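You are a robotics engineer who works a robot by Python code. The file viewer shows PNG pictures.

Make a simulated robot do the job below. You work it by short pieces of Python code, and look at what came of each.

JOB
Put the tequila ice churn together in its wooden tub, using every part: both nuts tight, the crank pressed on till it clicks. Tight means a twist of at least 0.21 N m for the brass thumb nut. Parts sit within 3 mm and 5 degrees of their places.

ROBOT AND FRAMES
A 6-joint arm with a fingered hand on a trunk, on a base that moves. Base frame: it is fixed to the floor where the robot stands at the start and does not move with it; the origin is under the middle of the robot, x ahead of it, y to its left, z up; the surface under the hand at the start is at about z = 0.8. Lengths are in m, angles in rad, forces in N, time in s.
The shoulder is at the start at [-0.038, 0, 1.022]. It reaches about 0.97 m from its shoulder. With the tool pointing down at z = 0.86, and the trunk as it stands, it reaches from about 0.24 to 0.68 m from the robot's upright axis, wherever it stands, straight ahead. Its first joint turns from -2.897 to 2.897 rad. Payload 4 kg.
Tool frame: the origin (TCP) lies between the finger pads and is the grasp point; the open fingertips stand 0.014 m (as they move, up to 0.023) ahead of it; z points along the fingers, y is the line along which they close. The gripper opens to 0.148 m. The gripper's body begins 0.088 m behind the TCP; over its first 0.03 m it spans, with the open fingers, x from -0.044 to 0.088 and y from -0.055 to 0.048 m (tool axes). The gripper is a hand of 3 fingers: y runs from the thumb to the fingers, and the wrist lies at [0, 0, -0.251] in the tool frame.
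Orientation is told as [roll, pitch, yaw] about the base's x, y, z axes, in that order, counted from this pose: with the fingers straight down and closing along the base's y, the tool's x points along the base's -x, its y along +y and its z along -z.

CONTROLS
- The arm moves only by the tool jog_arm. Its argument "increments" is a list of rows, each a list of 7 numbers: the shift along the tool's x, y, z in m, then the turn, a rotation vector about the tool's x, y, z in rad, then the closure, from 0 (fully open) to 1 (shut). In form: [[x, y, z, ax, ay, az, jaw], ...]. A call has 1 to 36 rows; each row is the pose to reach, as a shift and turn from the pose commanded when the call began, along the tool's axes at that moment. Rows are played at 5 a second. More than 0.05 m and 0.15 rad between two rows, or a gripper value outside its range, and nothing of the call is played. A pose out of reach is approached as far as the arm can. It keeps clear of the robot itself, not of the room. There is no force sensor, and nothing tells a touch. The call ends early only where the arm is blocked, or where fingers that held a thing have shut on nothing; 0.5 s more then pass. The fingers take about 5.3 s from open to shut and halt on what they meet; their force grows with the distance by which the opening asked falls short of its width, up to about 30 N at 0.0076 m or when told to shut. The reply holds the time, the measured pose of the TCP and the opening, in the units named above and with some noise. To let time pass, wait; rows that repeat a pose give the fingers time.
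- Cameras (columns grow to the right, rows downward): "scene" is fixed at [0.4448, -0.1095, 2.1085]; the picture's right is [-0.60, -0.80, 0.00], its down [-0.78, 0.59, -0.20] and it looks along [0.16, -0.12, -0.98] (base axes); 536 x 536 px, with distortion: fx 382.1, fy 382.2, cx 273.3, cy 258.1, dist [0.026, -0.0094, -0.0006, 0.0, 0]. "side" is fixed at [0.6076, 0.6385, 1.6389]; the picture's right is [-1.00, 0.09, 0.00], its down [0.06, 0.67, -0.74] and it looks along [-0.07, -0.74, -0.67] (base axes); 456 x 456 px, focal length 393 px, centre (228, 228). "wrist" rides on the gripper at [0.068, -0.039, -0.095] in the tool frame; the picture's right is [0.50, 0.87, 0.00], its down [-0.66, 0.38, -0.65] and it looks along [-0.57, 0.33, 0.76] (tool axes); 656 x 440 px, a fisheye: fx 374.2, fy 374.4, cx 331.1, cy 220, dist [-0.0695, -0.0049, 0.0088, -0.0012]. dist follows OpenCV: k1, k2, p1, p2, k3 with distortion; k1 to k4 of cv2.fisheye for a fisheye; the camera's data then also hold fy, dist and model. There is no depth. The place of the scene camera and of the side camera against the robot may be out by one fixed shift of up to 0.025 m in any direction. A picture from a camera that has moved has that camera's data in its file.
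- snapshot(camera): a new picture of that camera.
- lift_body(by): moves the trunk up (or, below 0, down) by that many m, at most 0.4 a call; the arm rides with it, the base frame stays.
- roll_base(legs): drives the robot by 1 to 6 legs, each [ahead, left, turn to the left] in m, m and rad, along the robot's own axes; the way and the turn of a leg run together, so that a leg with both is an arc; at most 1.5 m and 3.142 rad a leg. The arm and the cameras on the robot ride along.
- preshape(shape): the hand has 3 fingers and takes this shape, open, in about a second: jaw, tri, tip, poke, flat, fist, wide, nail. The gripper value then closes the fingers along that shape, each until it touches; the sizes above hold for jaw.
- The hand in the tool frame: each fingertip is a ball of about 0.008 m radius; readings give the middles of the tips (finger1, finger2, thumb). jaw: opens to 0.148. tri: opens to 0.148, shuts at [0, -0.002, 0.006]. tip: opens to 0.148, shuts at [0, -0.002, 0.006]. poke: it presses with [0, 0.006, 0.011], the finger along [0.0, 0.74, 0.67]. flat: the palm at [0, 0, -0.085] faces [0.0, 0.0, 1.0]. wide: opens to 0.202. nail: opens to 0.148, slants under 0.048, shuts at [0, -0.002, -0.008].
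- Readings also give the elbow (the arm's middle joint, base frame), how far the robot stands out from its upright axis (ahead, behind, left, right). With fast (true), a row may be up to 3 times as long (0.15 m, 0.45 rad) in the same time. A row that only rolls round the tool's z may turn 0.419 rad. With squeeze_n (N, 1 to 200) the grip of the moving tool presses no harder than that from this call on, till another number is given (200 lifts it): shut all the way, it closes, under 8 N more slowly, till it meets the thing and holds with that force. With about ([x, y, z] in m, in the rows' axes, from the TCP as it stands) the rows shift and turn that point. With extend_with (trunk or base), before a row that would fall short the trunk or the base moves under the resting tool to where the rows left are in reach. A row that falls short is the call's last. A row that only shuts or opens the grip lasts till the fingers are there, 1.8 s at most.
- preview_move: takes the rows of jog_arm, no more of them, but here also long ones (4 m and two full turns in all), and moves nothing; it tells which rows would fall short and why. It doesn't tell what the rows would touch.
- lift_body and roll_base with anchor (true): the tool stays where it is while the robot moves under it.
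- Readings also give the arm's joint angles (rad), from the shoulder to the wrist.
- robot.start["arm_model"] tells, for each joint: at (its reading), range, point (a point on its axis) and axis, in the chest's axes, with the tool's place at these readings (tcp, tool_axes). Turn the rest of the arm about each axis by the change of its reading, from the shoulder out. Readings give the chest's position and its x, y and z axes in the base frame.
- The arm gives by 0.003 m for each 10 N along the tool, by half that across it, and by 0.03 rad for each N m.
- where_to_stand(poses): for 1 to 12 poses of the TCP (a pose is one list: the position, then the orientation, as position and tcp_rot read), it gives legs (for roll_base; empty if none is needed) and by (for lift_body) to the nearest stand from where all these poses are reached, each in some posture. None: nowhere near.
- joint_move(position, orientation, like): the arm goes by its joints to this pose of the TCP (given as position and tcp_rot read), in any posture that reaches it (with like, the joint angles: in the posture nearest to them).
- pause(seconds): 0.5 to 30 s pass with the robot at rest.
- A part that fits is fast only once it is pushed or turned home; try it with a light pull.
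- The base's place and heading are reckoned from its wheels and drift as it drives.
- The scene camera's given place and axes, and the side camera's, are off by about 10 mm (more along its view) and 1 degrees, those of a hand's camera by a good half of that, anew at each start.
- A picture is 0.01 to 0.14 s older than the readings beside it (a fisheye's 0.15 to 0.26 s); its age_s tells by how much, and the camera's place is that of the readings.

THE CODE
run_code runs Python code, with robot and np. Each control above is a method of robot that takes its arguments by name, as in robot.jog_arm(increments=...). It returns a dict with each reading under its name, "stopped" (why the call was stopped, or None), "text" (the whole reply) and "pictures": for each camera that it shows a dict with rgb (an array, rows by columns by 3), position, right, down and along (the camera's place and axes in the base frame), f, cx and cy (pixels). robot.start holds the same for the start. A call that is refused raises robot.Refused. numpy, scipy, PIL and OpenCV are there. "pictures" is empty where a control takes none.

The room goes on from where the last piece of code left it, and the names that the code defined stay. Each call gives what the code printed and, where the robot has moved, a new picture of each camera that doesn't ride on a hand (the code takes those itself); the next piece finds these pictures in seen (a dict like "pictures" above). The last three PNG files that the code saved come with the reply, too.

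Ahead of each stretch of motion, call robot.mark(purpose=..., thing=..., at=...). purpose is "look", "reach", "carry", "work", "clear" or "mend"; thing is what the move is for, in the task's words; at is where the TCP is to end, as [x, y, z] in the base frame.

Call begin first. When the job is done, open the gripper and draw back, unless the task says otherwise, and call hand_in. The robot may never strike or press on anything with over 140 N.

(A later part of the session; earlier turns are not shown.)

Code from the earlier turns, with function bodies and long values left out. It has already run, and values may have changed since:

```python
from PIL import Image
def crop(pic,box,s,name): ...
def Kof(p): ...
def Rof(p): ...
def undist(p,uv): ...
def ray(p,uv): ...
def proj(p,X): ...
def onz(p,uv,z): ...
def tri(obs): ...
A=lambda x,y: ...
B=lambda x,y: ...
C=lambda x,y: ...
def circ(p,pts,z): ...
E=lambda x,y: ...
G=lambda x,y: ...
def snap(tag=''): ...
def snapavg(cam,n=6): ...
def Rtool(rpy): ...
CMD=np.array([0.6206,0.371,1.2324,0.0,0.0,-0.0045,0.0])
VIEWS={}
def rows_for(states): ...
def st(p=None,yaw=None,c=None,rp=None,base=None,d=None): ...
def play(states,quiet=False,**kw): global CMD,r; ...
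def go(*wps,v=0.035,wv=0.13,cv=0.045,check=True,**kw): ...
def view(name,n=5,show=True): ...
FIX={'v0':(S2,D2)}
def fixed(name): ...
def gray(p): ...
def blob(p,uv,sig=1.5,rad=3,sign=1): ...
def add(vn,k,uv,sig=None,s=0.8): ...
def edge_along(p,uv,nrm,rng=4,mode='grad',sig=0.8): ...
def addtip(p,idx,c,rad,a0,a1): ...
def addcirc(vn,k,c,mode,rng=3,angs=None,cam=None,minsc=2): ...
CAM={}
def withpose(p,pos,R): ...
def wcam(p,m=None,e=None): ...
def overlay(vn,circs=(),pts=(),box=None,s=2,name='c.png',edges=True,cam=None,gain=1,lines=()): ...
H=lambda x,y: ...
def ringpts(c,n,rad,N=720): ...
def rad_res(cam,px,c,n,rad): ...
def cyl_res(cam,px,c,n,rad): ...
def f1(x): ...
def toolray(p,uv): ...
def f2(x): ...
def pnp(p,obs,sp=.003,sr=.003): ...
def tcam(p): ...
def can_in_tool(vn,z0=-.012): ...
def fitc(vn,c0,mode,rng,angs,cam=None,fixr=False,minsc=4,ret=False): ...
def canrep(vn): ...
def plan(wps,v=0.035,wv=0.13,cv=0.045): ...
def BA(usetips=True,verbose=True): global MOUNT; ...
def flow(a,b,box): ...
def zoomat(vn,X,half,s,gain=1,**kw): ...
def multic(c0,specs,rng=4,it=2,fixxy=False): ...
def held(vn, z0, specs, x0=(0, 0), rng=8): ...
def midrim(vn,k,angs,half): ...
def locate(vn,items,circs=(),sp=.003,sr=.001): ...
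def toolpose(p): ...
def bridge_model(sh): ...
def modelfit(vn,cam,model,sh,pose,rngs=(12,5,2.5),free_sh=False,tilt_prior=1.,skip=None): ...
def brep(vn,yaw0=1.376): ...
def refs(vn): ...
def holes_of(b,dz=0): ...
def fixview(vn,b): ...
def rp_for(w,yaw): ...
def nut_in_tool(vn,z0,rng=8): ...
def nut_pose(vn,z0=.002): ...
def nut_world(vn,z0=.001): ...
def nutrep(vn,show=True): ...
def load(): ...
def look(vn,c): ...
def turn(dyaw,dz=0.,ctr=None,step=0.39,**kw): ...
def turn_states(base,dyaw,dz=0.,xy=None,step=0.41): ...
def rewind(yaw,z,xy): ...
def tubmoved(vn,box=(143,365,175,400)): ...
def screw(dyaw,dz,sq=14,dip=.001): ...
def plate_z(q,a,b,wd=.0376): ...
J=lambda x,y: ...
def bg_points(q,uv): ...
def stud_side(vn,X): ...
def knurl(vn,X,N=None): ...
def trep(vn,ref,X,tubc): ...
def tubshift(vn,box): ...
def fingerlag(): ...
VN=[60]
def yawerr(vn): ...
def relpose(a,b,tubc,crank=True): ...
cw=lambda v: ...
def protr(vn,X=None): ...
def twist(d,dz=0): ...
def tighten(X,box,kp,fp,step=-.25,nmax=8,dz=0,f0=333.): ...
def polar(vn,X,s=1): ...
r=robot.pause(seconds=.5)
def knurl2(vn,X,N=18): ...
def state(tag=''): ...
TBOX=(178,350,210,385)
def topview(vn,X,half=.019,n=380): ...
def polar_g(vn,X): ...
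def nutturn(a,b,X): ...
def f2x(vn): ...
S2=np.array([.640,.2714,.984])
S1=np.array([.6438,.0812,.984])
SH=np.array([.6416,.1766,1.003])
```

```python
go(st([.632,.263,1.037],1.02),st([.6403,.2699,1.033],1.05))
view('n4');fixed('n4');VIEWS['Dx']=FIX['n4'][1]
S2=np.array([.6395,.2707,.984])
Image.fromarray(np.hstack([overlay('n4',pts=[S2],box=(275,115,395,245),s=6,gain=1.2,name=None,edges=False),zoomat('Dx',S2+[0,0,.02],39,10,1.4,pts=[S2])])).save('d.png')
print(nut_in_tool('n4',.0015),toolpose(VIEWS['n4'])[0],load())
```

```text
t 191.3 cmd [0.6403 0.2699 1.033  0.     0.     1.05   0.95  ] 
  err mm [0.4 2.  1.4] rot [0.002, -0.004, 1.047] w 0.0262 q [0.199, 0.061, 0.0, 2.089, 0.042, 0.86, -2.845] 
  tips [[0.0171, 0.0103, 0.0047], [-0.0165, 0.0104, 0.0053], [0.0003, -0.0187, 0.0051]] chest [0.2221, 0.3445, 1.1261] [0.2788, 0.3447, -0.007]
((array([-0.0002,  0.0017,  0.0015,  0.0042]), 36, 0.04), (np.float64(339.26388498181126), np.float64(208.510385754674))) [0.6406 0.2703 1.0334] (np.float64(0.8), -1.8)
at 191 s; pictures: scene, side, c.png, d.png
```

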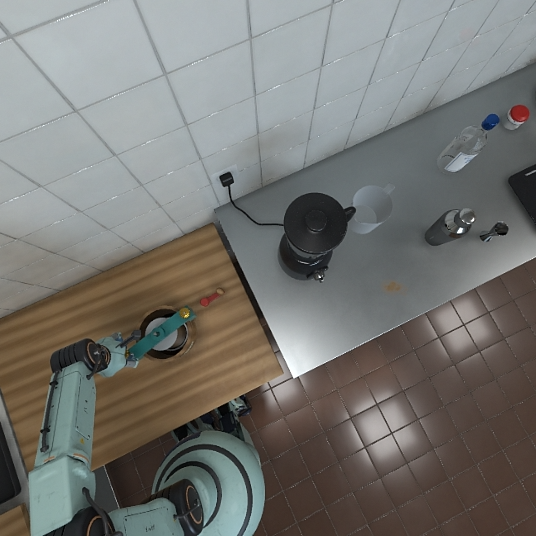

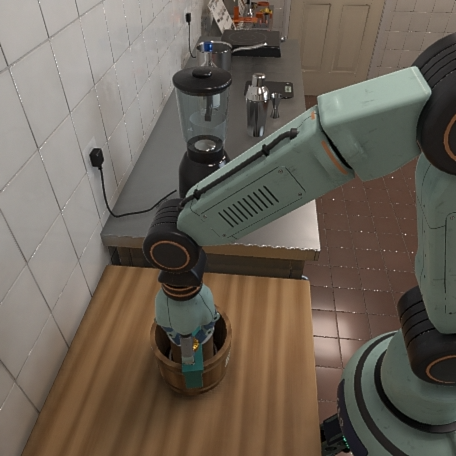

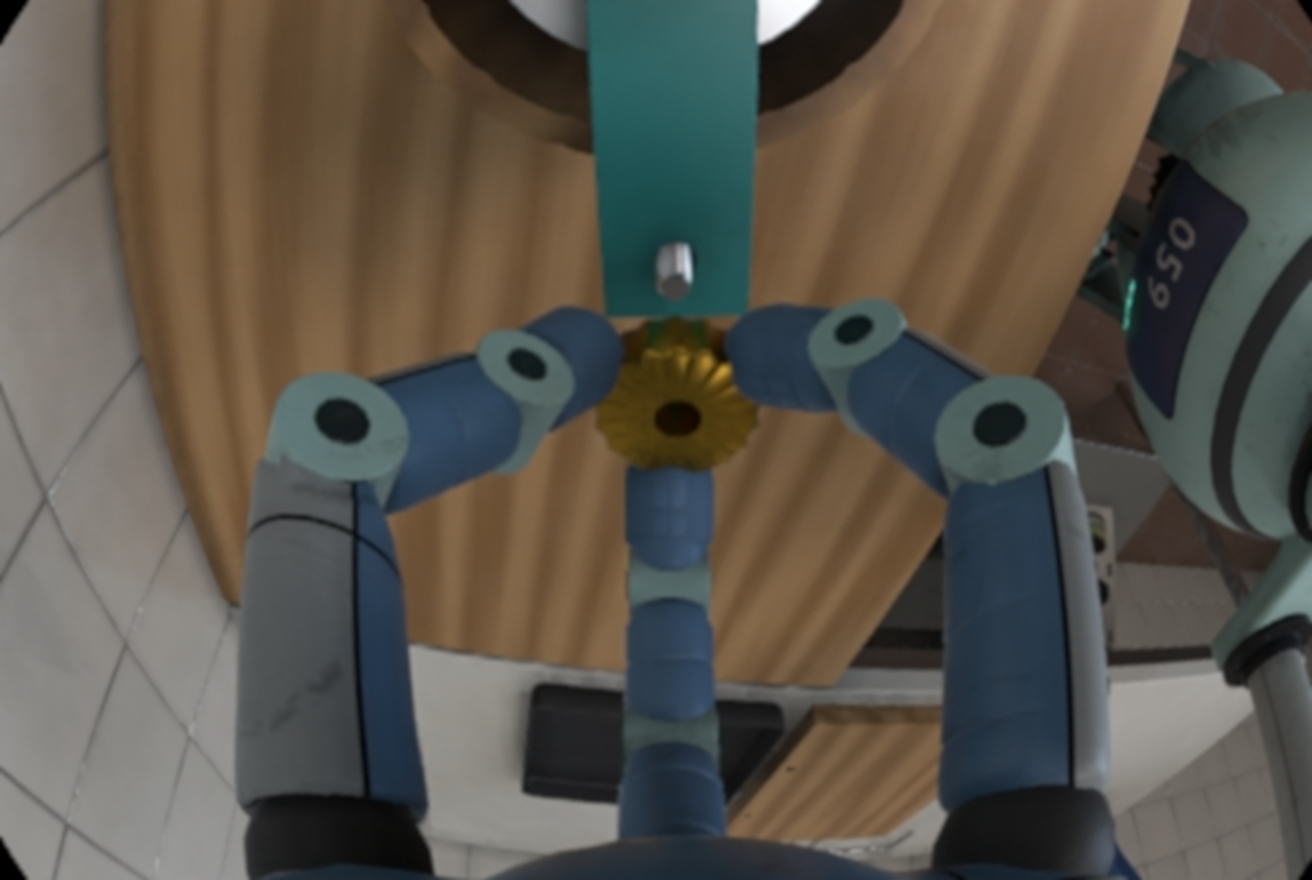

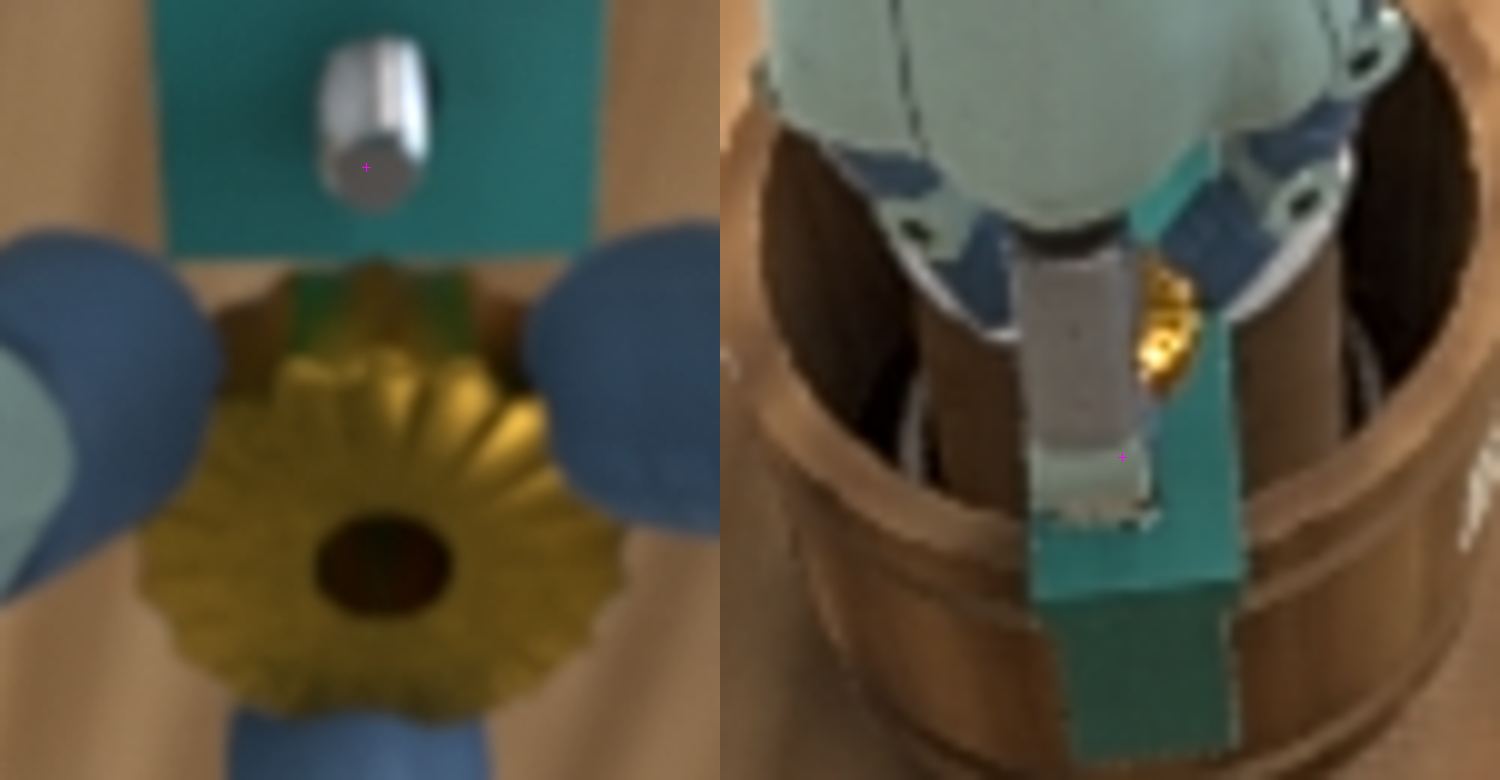

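```python
p=VIEWS['n4'];q=wcam(p);tp,tR=toolpose(p)
u=np.array([275+374.5/6-.5,115+173/6-.5])
u3=proj(wcam(VIEWS['n3']),[.640,.2714,.984])+np.array([-2,4])/8
ud=proj(CAM['D'],[.640,.2714,.984])+np.array([9,-17])/20
print(onz(q,u,.984),tri([(q,u),(wcam(VIEWS['n3']),u3)]),tri([(q,u),(CAM['D'],ud)]),tri([(q,u),(wcam(VIEWS['n3']),u3),(CAM['D'],ud)]))
for z0 in(.001,.0015,.002): print(z0,tp+tR@nut_in_tool('n4',z0)[0][0][:3])
print(TBOX, proj(CAM['D'],[.6418,.1764,.922]))
```

```text
[0.6388 0.2712 0.984 ] (array([0.6389, 0.2703, 0.9857]), [[0.0, 0.0], [-0.0, -0.0]]) (array([0.639 , 0.2705, 0.9853]), [[-0.2, 0.0], [0.1, -0.0]]) (array([0.639 , 0.2705, 0.9854]), [[-0.3, 0.1], [0.1, -0.1], [0.0, -0.1]])
0.001 [0.6393 0.2709 1.0324]
0.0015 [0.6393 0.2713 1.0319]
0.002 [0.6393 0.2717 1.0314]
(178, 350, 210, 385) [190.3485 331.8042]
at 191 s; pictures: none, as the robot has not moved
```

```python
VIEWS['Dref']=FIX['n4'][1];TBOX=(168,376,216,396)
go(st([.6399,.2696,1.003]),st([.6399,.2696,.9945]),v=.012)
look('n5',S2);print(nut_in_tool('n5',.0015),toolpose(VIEWS['n5'])[0],tubshift('n5',TBOX))
```

```text
t 192.8 cmd [0.6399 0.2696 0.9945 0.     0.     1.05   0.95  ] 
  err mm [0.2 0.4 0.1] rot [0.002, -0.004, 1.047] w 0.0266 q [0.199, 0.129, 0.0, 2.133, 0.045, 0.747, -2.85] 
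  tips [[0.0171, 0.0103, 0.0047], [-0.0165, 0.0104, 0.0053], [0.0003, -0.0187, 0.0051]] chest [0.2222, 0.3446, 1.1261] [0.2788, 0.3447, -0.007]
load (np.float64(-0.0), -2.8)
((array([-0.0002,  0.0017,  0.0015,  0.0041]), 36, 0.04), (np.float64(338.7638849818113), np.float64(208.610385754674))) [0.6405 0.2698 0.9946] [-0.05  0.12]
at 193 s; pictures: scene, side, c.png
```

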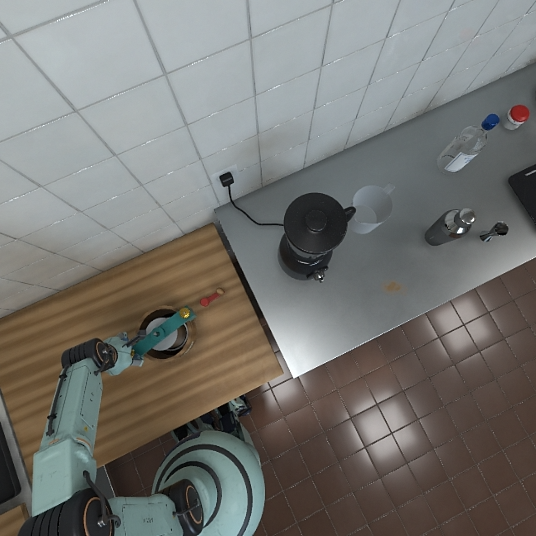

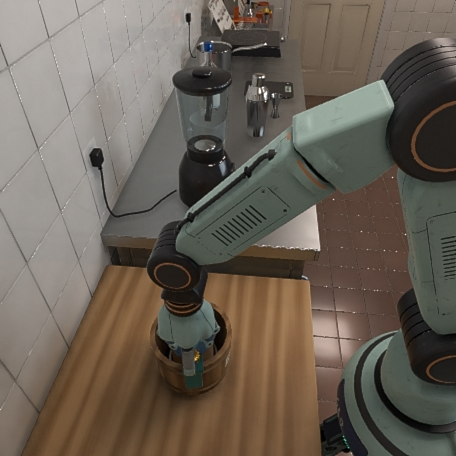

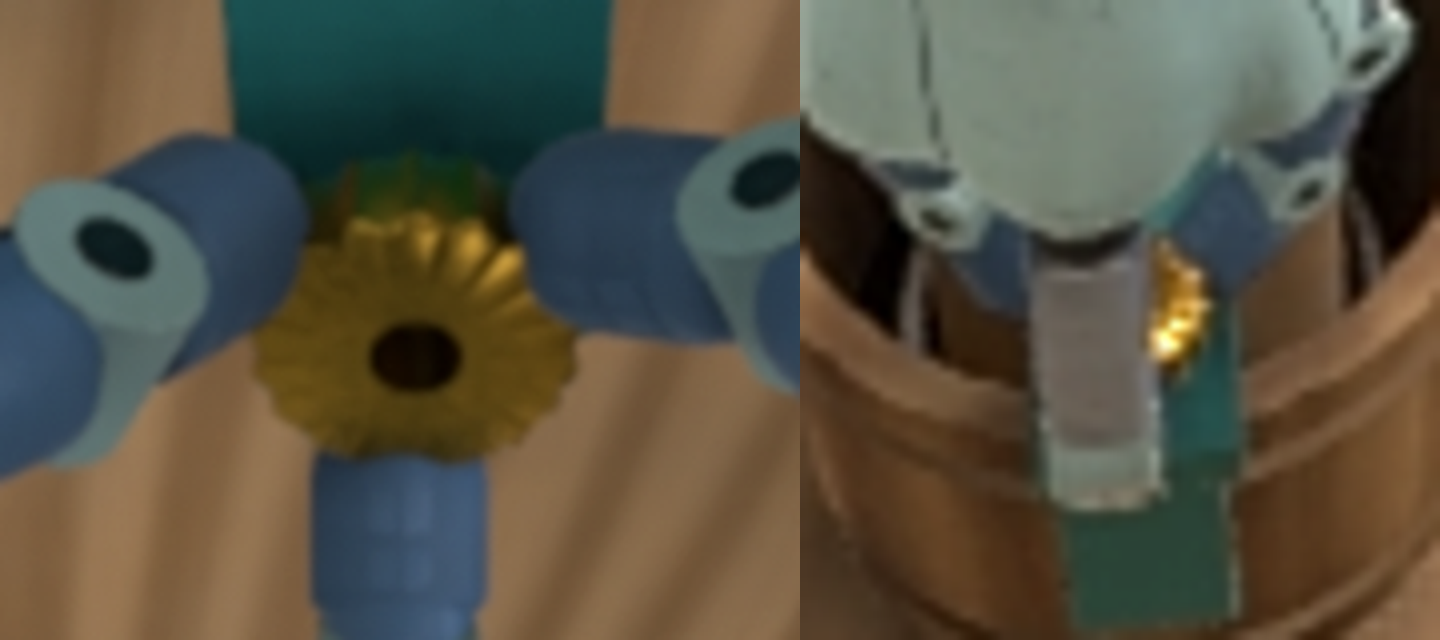

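```python
CT=np.array([.6386,.2705])
robot.mark(purpose='work',thing='second brass thumb nut',at=[.6386,.2705,0.9865])
play([st([.6399,.2696,z]) for z in(.991,.988,.987)],quiet=True)
turn(-2.8,-.0003,CT)
state('half');print(nut_in_tool('t%d'%(VN[0]-1),.0015))
look('n6',S2)
```

```text
t 195.7 cmd [ 0.6371  0.2709  0.9867  0.      0.     -1.75    0.95  ] 
  err mm [-0.4  0.9  2.1] rot [0.002, 0.001, -1.75] w 0.0273 q [0.194, 0.133, 0.0, 2.15, 0.04, 0.726, -0.049] 
  tips [[0.0171, 0.0103, 0.0047], [-0.0165, 0.0104, 0.0053], [0.0, -0.0184, 0.0049]] chest [0.2221, 0.345, 1.1257] [0.2788, 0.3447, -0.007]
t84 half yaw -1.75 yaw err 0.0 1.4 fingerlag 0.007 3.1 px tub [-0.13  0.16] w 0.0273 dz 2.8 protr -2.49 [[0.0171, 0.0103, 0.0047], [-0.0165, 0.0104, 0.0053], [0.0, -0.0184, 0.0049]]
((array([-0.0005,  0.0021,  0.0015,  0.0042]), 36, 0.04), (np.float64(339.3638849818113), np.float64(212.510385754674)))
load (np.float64(2.8), -1.8)
at 196 s; pictures: scene, side, c.png
```

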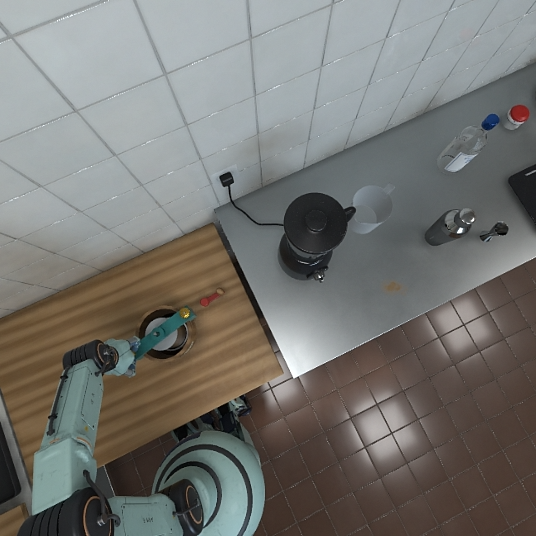

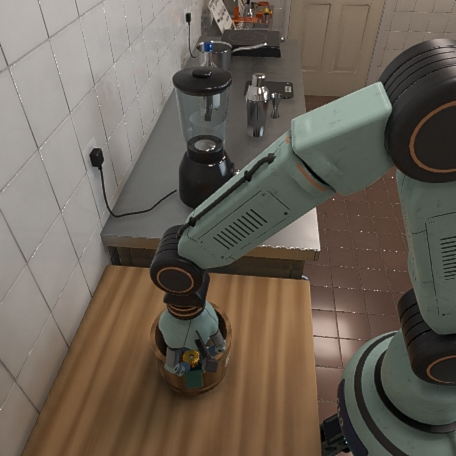

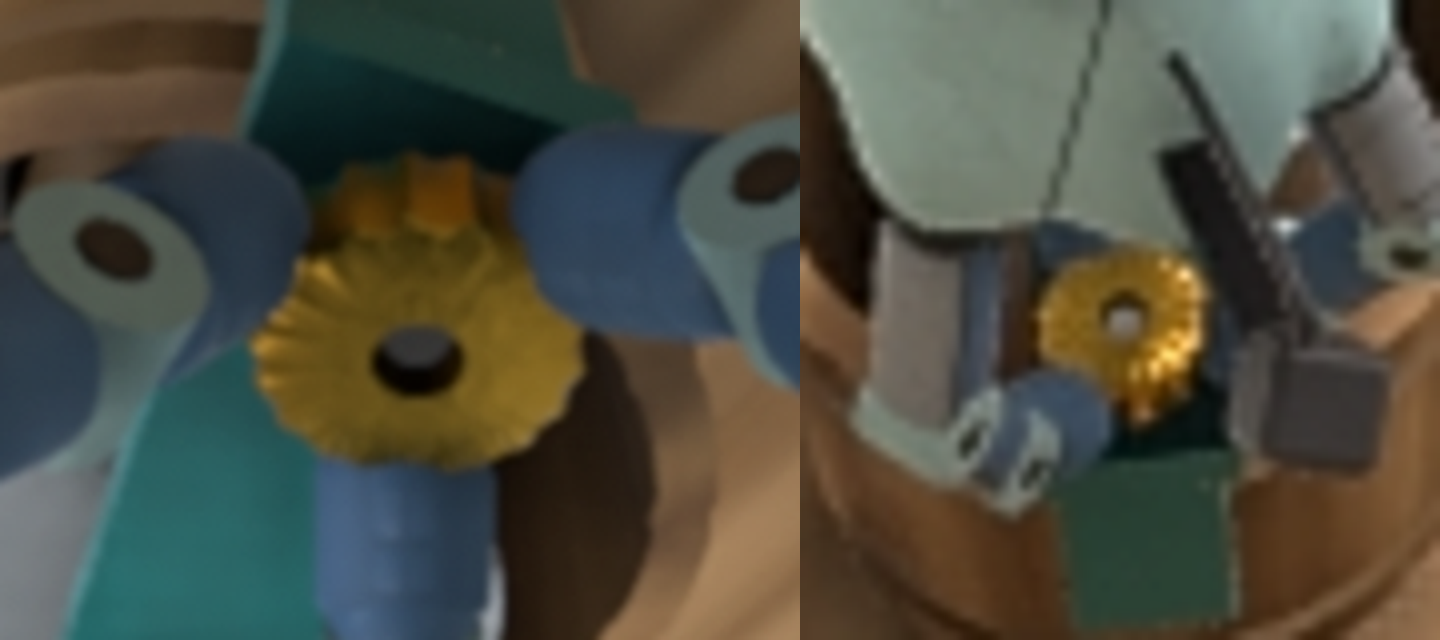

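```python
turn(-2.9,0.,CT)
state('stroke 1')
rewind(1.05,.9885,CT)
vn=state('rewound')[0];look('n7',S2)
q=tcam(VIEWS[vn]);print(fitc(vn,[0,0,.002,.0041],[1,0,-1.],5,None,cam=q),toolpose(VIEWS[vn])[0])
```

```text
t 198.1 cmd [ 0.6402  0.2705  0.9867  0.      0.     -4.65    0.95  ] 
  err mm [ 1.3 -0.1  1.6] rot [-0.005, 0.003, 1.632] w 0.0275 q [0.192, 0.136, 0.0, 2.145, 0.037, 0.721, 2.859] 
  tips [[0.0163, 0.0099, 0.0051], [-0.0176, 0.0095, 0.0048], [0.0, -0.0184, 0.0049]] chest [0.2221, 0.3451, 1.1257] [0.2788, 0.3447, -0.007]
t85 stroke 1 yaw -4.65 yaw err -1.2 -0.1 fingerlag -0.017 -0.7 px tub [-0.05  0.02] w 0.0275 dz 1.0 protr -2.11 [[0.0163, 0.0099, 0.0051], [-0.0176, 0.0095, 0.0048], [0.0, -0.0184, 0.0049]]
t86 rewound yaw 1.05 yaw err -1.0 0.2 fingerlag 0.003 0.0 px tub [0.19 0.89] w 0.0437 dz -0.2 protr -2.1 [[0.0264, 0.015, 0.0057], [-0.0259, 0.015, 0.006], [0.0, -0.0302, 0.0055]]
load (np.float64(-0.2), -3.8)
(array([-0.0022,  0.0018,  0.002 ,  0.0042]), 36, 0.08) [0.6388 0.2703 0.9885]
at 202 s; pictures: scene, side, c.png
```

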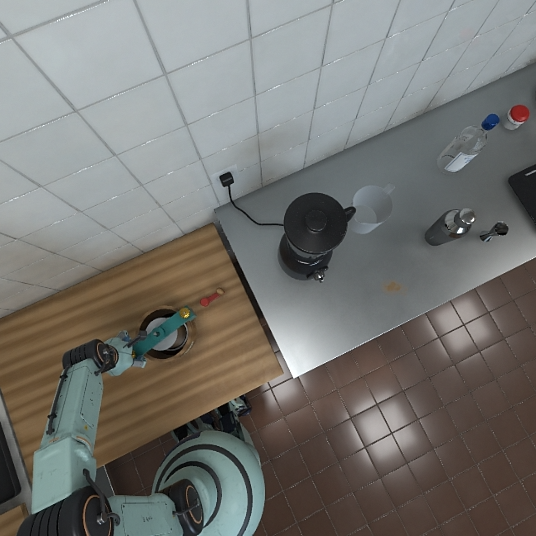

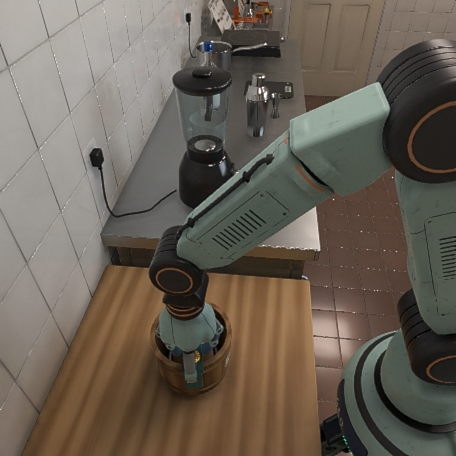

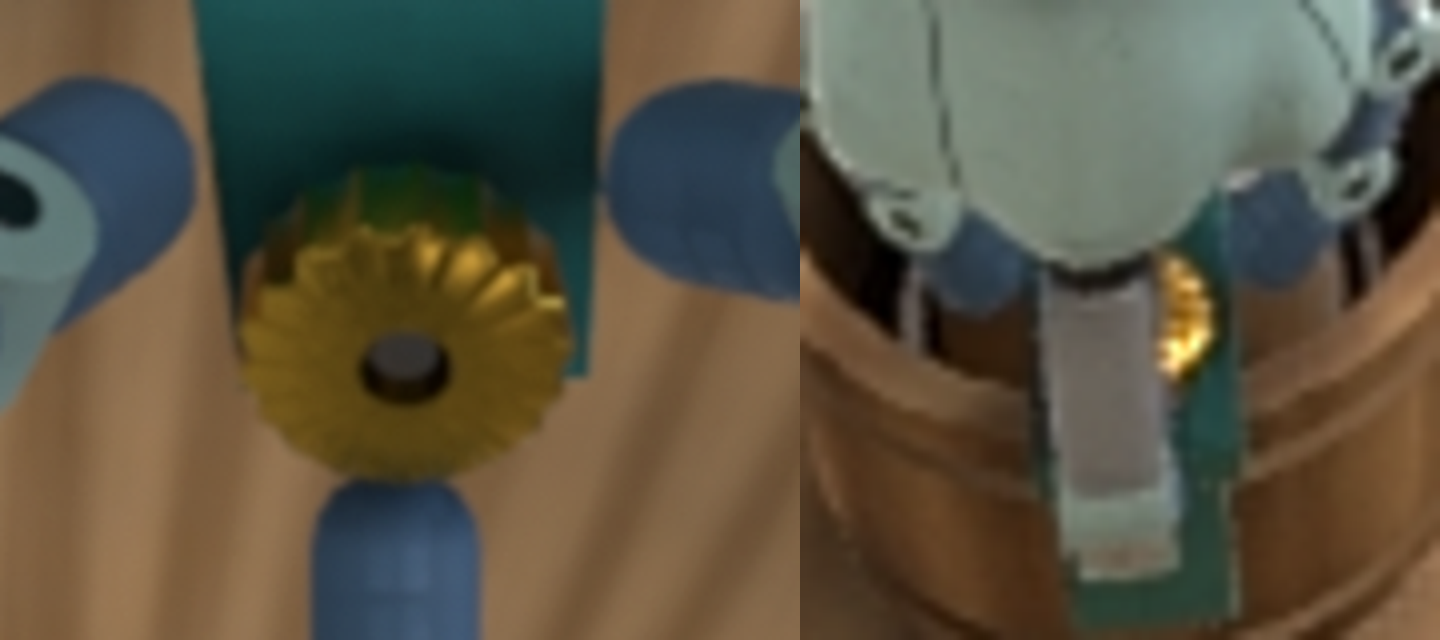

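```python
for a in ['n5','t84','t85','t86','n7']:
    VIEWS['Sx'],VIEWS['Dx']=FIX[a];VIEWS['Sr']=FIX['n4'][0]
    out=[]
    for v,w,b in(('Sr','Sx',(176,304,196,323)),('Sr','Sx',(160,340,192,364)),('Dref','Dx',(165,383,220,400)),('Dref','Dx',(146,325,160,360)),('Dref','Dx',(222,325,238,360))):
        try: out.append(flow(v,w,b))
        except Exception as e: out.append(None)
    print(a,out)
ims=[]
for a in ['n5','t84','t85','t86']:
    VIEWS['Dx']=FIX[a][1]
    ims.append(np.vstack([overlay(a,box=(235,120,435,280),s=2,gain=1.3,name=None,edges=False),zoomat('Dx',S2,40,5,1.5)]))
Image.fromarray(np.hstack(ims)).save('c.png')
```

```text
n5 [(array([ 0.04, -0.04]), 0.996), (array([ 0.01, -0.01]), 0.999), (array([ 0.04, -0.01]), 0.999), (array([-1.45,  0.25]), 0.847), (array([-0.03,  0.14]), 0.999)]
t84 [(array([ 0.01, -0.05]), 0.995), (array([ 0.02, -0.03]), 0.999), (array([ 0.03, -0.05]), 0.998), (array([-0.37,  0.7 ]), 0.966), (array([ 0.31, -2.21]), 0.904)]
t85 [(array([ 0.03, -0.03]), 0.995), (array([ 0.05, -0.01]), 0.999), (array([ 0.01, -0.05]), 0.998), (array([-1.86, -1.01]), 0.729), (array([-0.01,  0.18]), 0.999)]
t86 [(array([ 0.01, -0.04]), 0.995), (array([ 0.02, -0.02]), 0.999), (array([0.03, 0.04]), 0.997), (array([-0.76,  0.33]), 0.851), (array([ 0.59, -0.36]), 0.958)]
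n7 [(array([ 0.01, -0.06]), 0.995), (array([ 0.02, -0.02]), 0.999), (array([0.02, 0.02]), 0.997), (array([-0.73,  0.35]), 0.849), (array([ 0.57, -0.38]), 0.958)]
at 202 s; pictures: c.png
```

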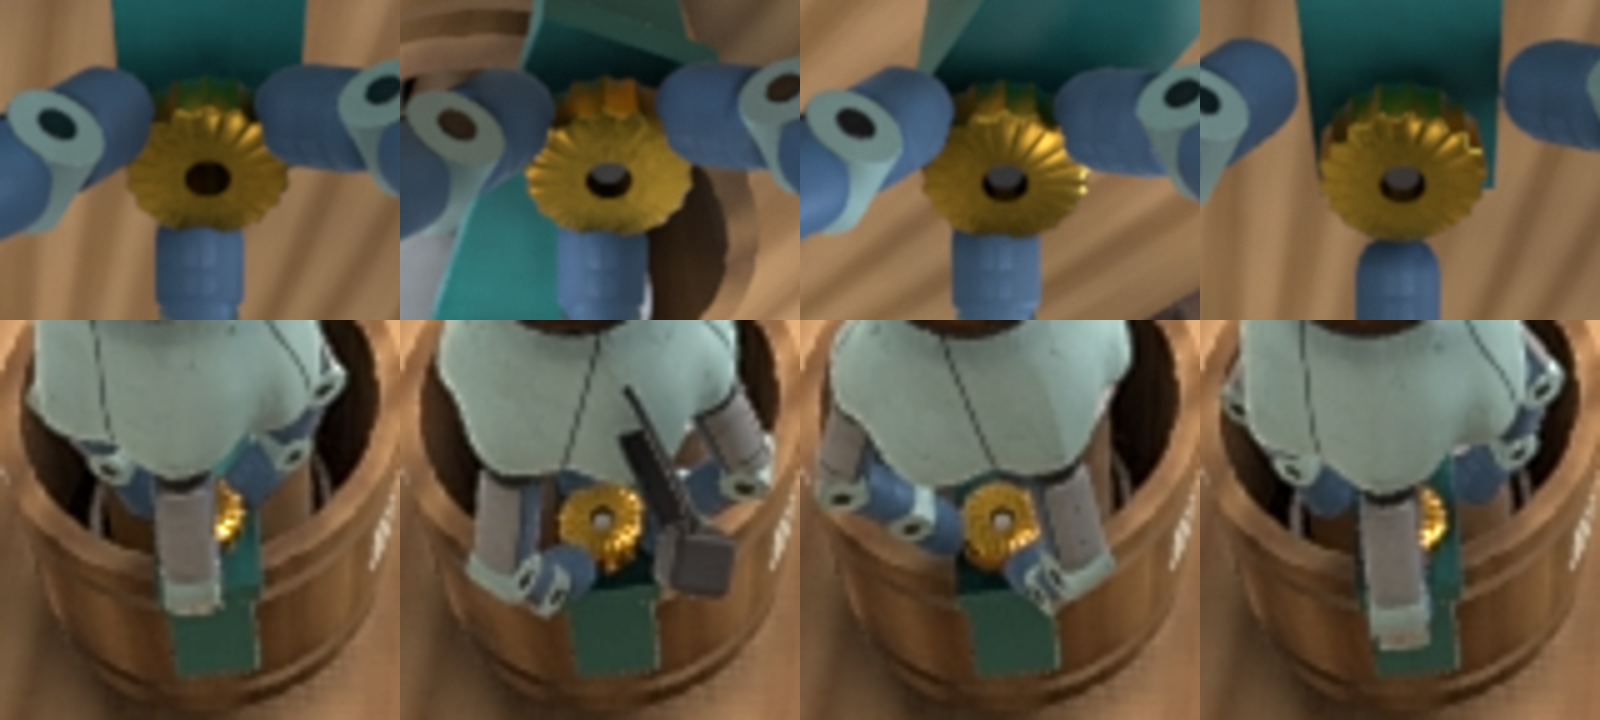

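```python
TBOX=(165,383,220,400)
def holeuv(vn):
    q=tcam(VIEWS[vn]);g=dict(rgb=np.dstack([VIEWS[vn]['rgb'][:,:,2].astype(float)-VIEWS[vn]['rgb'][:,:,0]]*3));u=blob(g,proj(q,[0,0,.001]),7,12,-1)
    return proj(q,fitc(vn,np.r_[onz(q,u,.001),.0041],[1,0,-1.],4,None,cam=q)[0][:3])
obs={v:(wcam(VIEWS[v]),holeuv(v)) for v in['t84','n6','t85','t86','n7']}
print(tri(list(obs.values())))
for v in obs: print(v,toolpose(VIEWS[v])[0]-VIEWS[v]['cmd'][:3],onz(*obs[v],.9878),holeuv(v))
for v in ['t83','t82','t78','v53','v54','v55','v56','v50','v51','v52']:
    try: print(v,VIEWS[v]['cmd'],holeuv(v),protr(v))
    except Exception as e: print(v,e)
```

```text
(array([0.6388, 0.2713, 0.9879]), [[-0.3, -0.3], [-0.3, -0.3], [0.6, 3.7], [-1.4, -1.5], [-1.4, -1.5]])
t84 [ 0.0004 -0.0001  0.0013] [0.639  0.2711 0.9878] [339.1671 209.696 ]
n6 [ 0.0004 -0.0001  0.0013] [0.639  0.2711 0.9878] [339.1528 209.7055]
t85 [ 0.0007 -0.0003  0.0005] [0.64   0.27   0.9878] [337.1807 211.2772]
t86 [ 0.0002 -0.0002 -0.    ] [0.6383 0.272  0.9878] [335.8174 211.8806]
n7 [ 0.0002 -0.0002 -0.    ] [0.6383 0.272  0.9878] [335.8729 211.8488]
t83 [ 0.6433  0.0816  0.9863  0.      0.     -2.22    0.7   ] [333.2145 205.7212] (0.06, np.float64(3.06), np.float64(4.09))
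t82 [ 0.6433  0.0816  0.9863  0.      0.     -2.22    1.    ] [334.9669 205.3955] (0.12, np.float64(3.08), np.float64(4.1))
t78 [ 0.6433  0.0816  0.9863  0.      0.     -1.9     1.    ] [335.6027 208.1817] (0.11, np.float64(3.05), np.float64(4.07))
v53 [ 0.6624  0.1057  0.9834  0.      0.     -5.04    0.95  ] [334.9339 213.5952] (-0.13, np.float64(3.15), np.float64(4.23))
v54 'NoneType' object has no attribute 'reshape'
v55 'NoneType' object has no attribute 'reshape'
v56 'NoneType' object has no attribute 'reshape'
v50 [ 0.6643  0.105   0.9856  0.      0.     -5.      0.95  ] [338.9425 211.6123] (-1.92, np.float64(2.9), np.float64(4.2))
v51 [0.6622 0.1058 0.9868 0.     0.     0.68   0.7   ] [334.1195 210.8427] (-2.18, np.float64(2.89), np.float64(4.13))
v52 [ 0.6622  0.1058  0.9853  0.      0.     -5.04    0.95  ] [335.0957 213.7053] (-0.95, np.float64(3.06), np.float64(4.2))
at 202 s; pictures: none, as the robot has not moved
```

```python
CT=np.array([.6384,.2713])
def stroke(dyaw,z,sq=9):
    o=st(np.r_[CT,CMD[2]],c=0.95); return play([o]+turn_states(o,dyaw,z-o[2]),squeeze_n=sq,quiet=True)
stroke(-5.7,.9880)
vn,fx,ts=state('stroke 2');print(holeuv(vn))
if ts<.3 and r['grip_width']>.02:
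    rewind(1.05,.9882,CT);vn=state('rewound')[0];print(holeuv(vn))
look('n8',S2)
```

```text
t87 stroke 2 yaw -4.65 yaw err 0.8 1.1 fingerlag 0.010 -1.4 px tub [ 0.03 -0.03] w 0.0261 dz -0.8 protr -0.99 [[0.0174, 0.0086, 0.0057], [-0.0175, 0.0093, 0.0063], [0.0, -0.0196, 0.0057]]
[335.0507 209.3881]
t88 rewound yaw 1.05 yaw err 2.0 0.2 fingerlag 0.004 0.1 px tub [-0.07  0.13] w 0.0452 dz 1.0 protr -0.92 [[0.0258, 0.0158, 0.0062], [-0.026, 0.0156, 0.0064], [-0.0006, -0.0294, 0.0058]]
[335.4236 204.7159]
load (np.float64(1.0), -0.8)
at 212 s; pictures: scene, side, c.png
```

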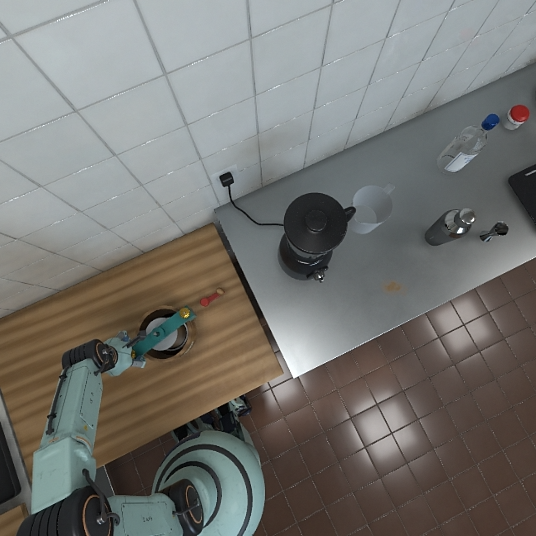

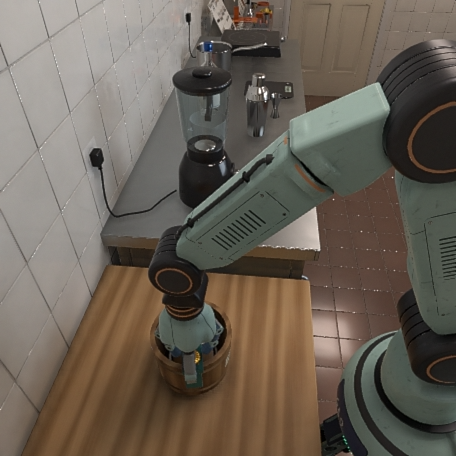

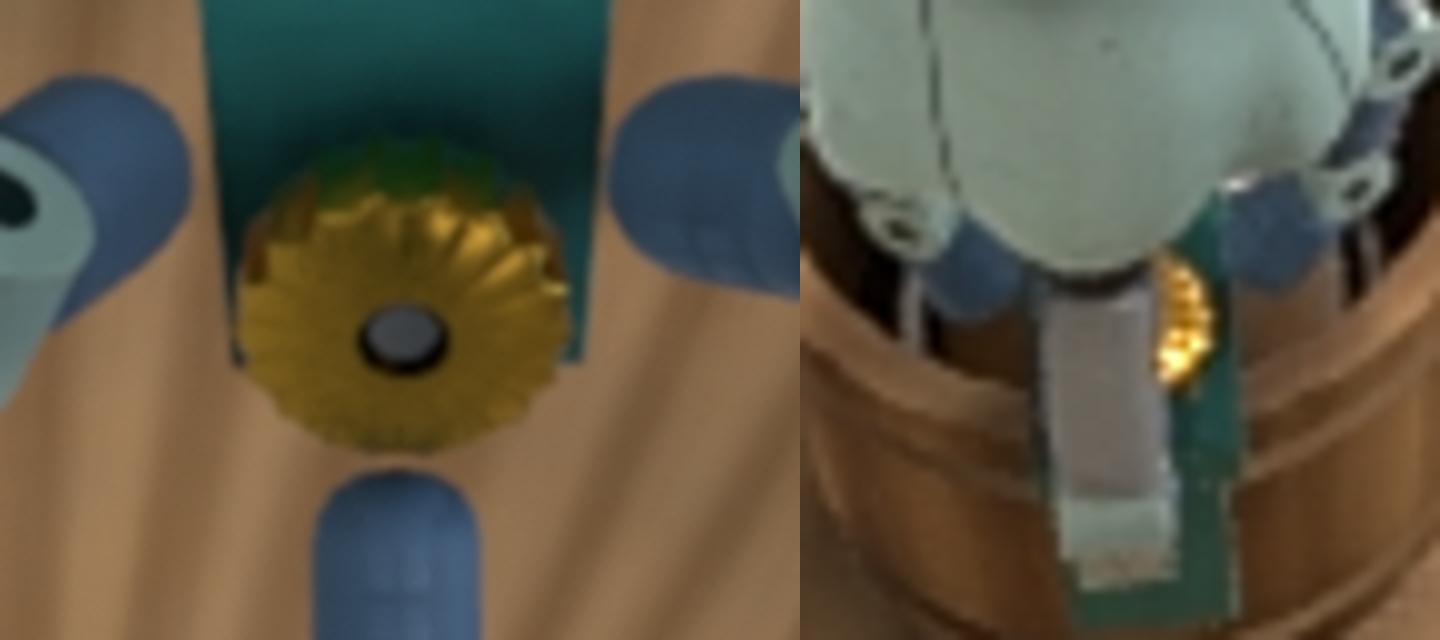

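```python
stroke(-4.6,.9874,sq=8)
vn,fx,ts=state('stroke 3a');print(holeuv(vn));look('n9',S2)
```

```text
t89 stroke 3a yaw -3.55 yaw err -1.2 1.2 fingerlag -0.014 0.2 px tub [ 0.01 -0.02] w 0.027 dz -0.7 protr -0.27 [[0.017, 0.0102, 0.0042], [-0.0181, 0.01, 0.0048], [0.0001, -0.0198, 0.0057]]
[334.9527 206.4587]
load (np.float64(-0.7), -0.8)
at 216 s; pictures: scene, side, c.png
```

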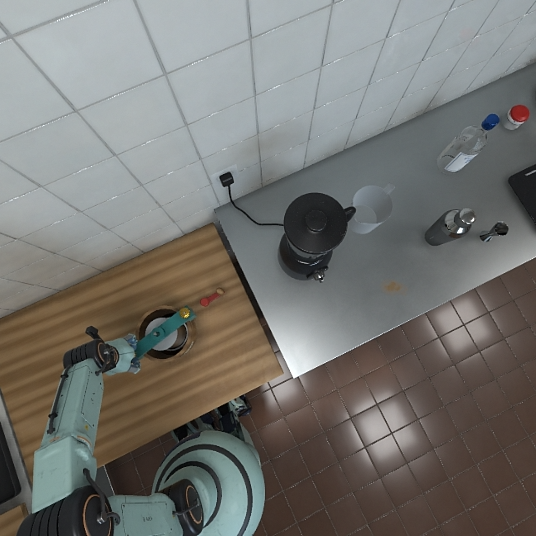

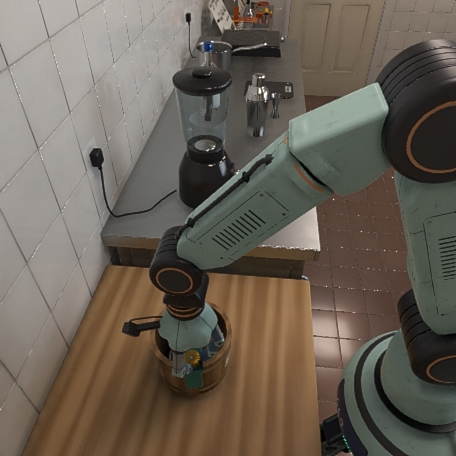

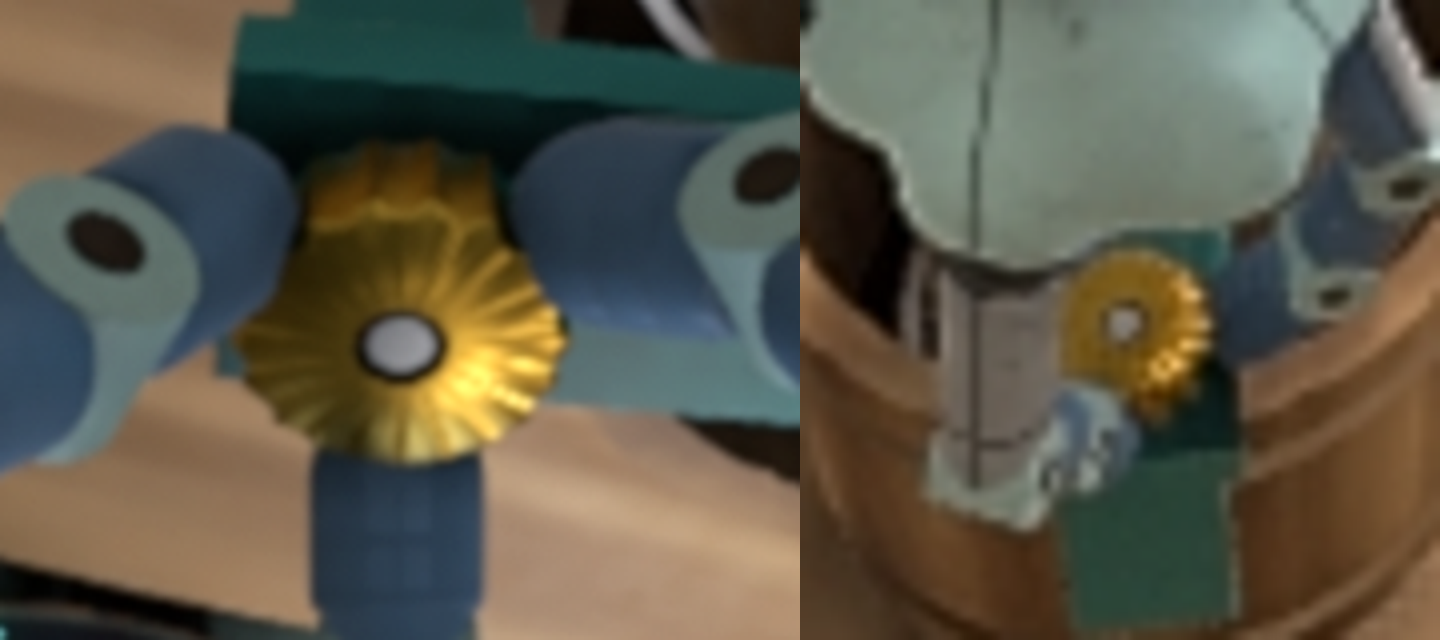

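```python
turn(-1.1,-.0001,quiet=True)
vn,fx,ts=state('stroke 3b');print(holeuv(vn));look('n10',S2)
```

```text
t90 stroke 3b yaw -4.65 yaw err 5.8 5.8 fingerlag -0.014 -0.5 px tub [ 0.03 -0.03] w 0.0268 dz -0.8 protr -0.16 [[0.017, 0.0102, 0.0042], [-0.0181, 0.01, 0.0048], [0.0001, -0.0198, 0.0057]]
[335.165  207.5621]
load (np.float64(-0.8), 1.2)
at 218 s; pictures: scene, side, c.png
```

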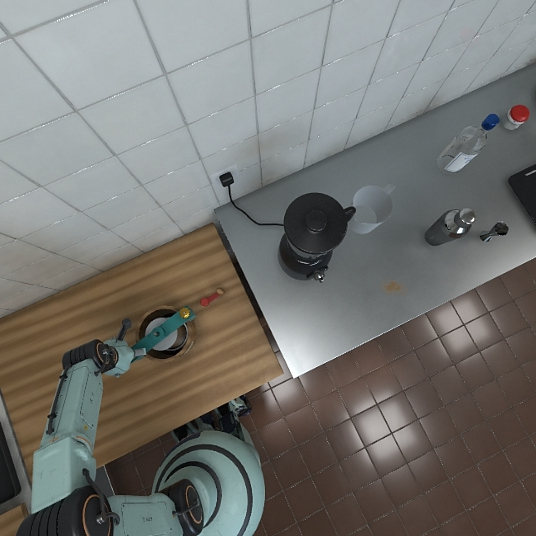

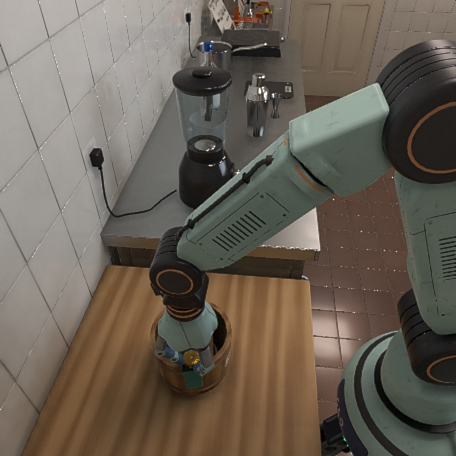

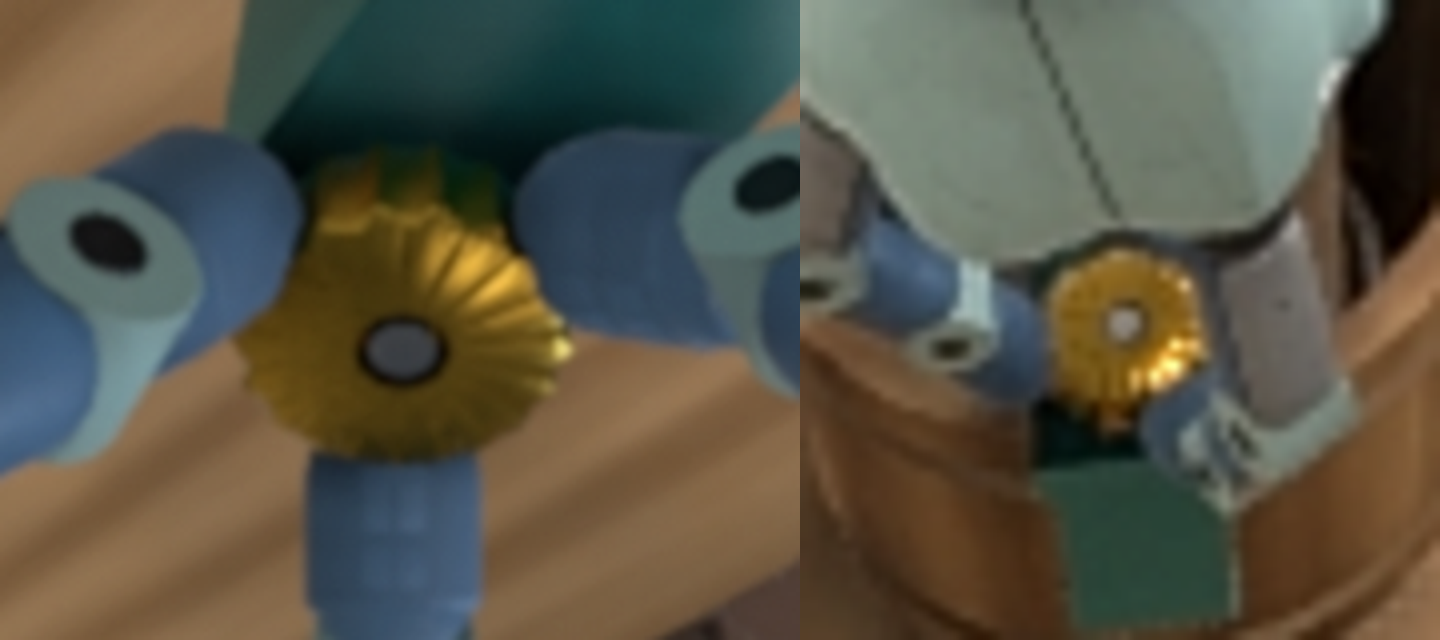

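```python
print(relpose('t87','t90',[.641,.177]))
o=st(c=.72);play([o]+turn_states(o,1.25,.9873-o[2],CT),quiet=True)
vn=state('open')[0];print(holeuv(vn));REF=vn
look('n11',S2)
```

```text
[-0.2  3.3  1.1 -6.1 -1.4 46.1]
t91 open yaw -3.40 yaw err -3.2 -2.5 fingerlag 0.009 0.2 px tub [ 0.06 -0.04] w 0.0412 dz 0.6 protr -0.23 [[0.024, 0.0134, 0.0061], [-0.0245, 0.0141, 0.0061], [-0.0004, -0.0287, 0.0057]]
[334.3175 206.1372]
load (np.float64(0.6), -0.8)
at 220 s; pictures: scene, side, c.png
```

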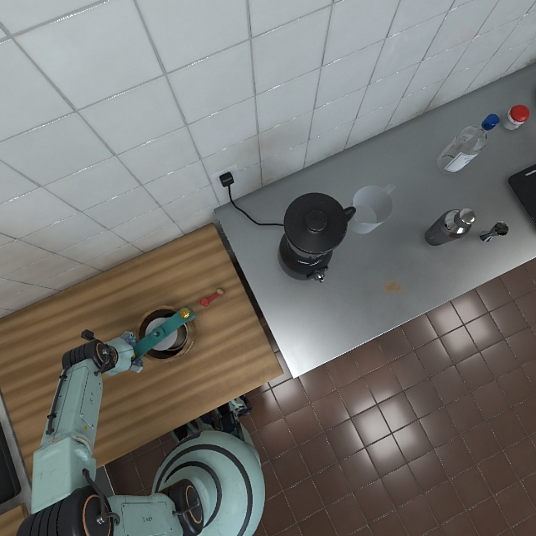

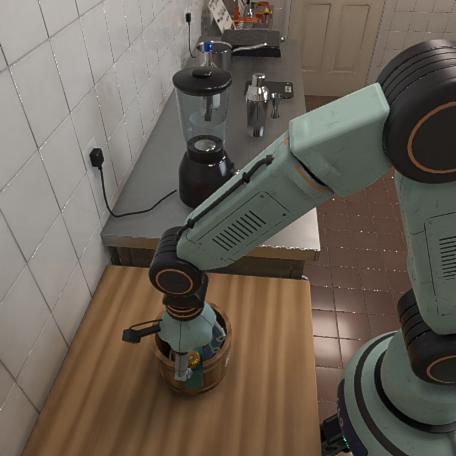

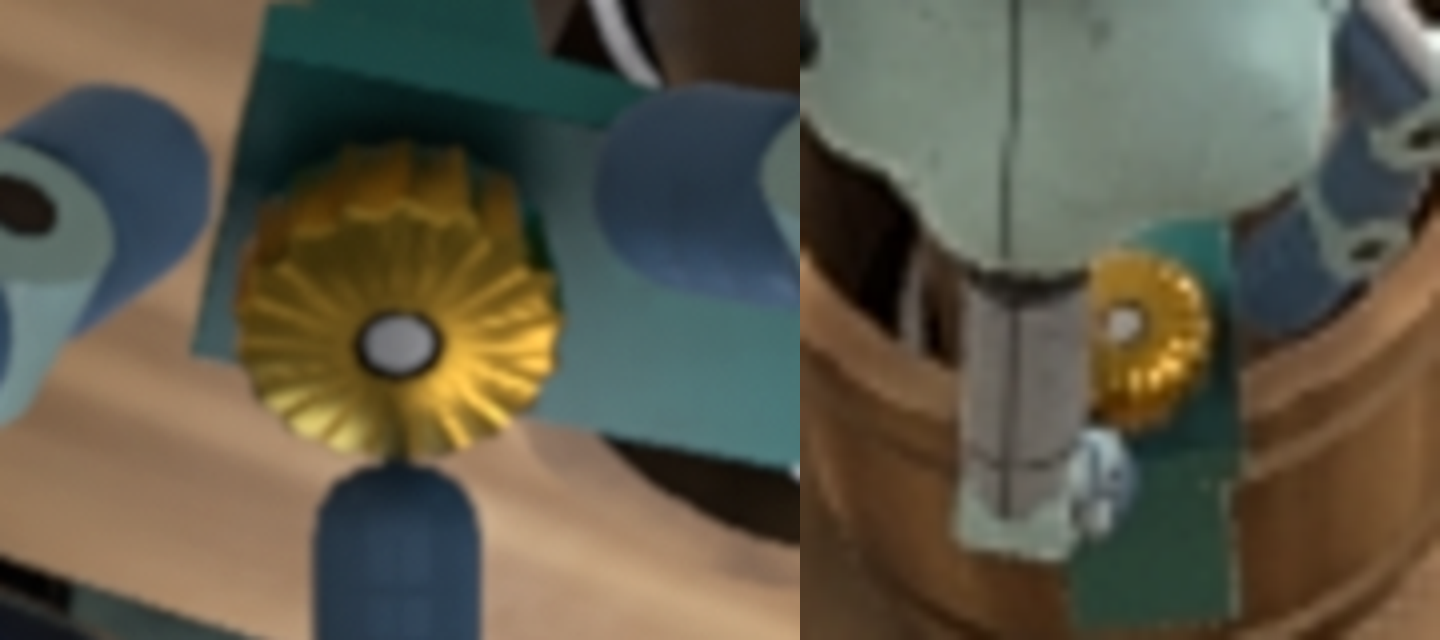

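```python
play([st(c=1.),st(c=1.)],squeeze_n=200,quiet=True)
v0=state('gripped')[0]
twist(-.2);v1=state('tw')[0]
NX2=np.array([.6388,.2713,.9858])
print(relpose(v0,v1,[.641,.177]),nutturn(v0,v1,NX2));look('n12',S2)
```

```text
t92 gripped yaw -3.40 yaw err -3.2 -2.5 fingerlag -0.021 0.0 px tub [ 0.01 -0.01] w 0.0253 dz -1.7 protr -0.17 [[0.0162, 0.009, 0.005], [-0.0168, 0.0088, 0.0051], [0.0007, -0.0186, 0.0048]]
t93 tw yaw -3.60 yaw err -4.2 -1.9 fingerlag 0.073 4.7 px tub [ 0.05 -0.04] w 0.0252 dz -1.0 protr -0.14 [[0.0163, 0.0061, 0.005], [-0.0154, 0.0109, 0.0049], [0.0007, -0.0186, 0.0048]]
[ 0.6  3.  -0.5  5.1  0.1  2.6] (-0.061, 0.41)
load (np.float64(-1.0), -3.8)
at 223 s; pictures: scene, side, c.png
```

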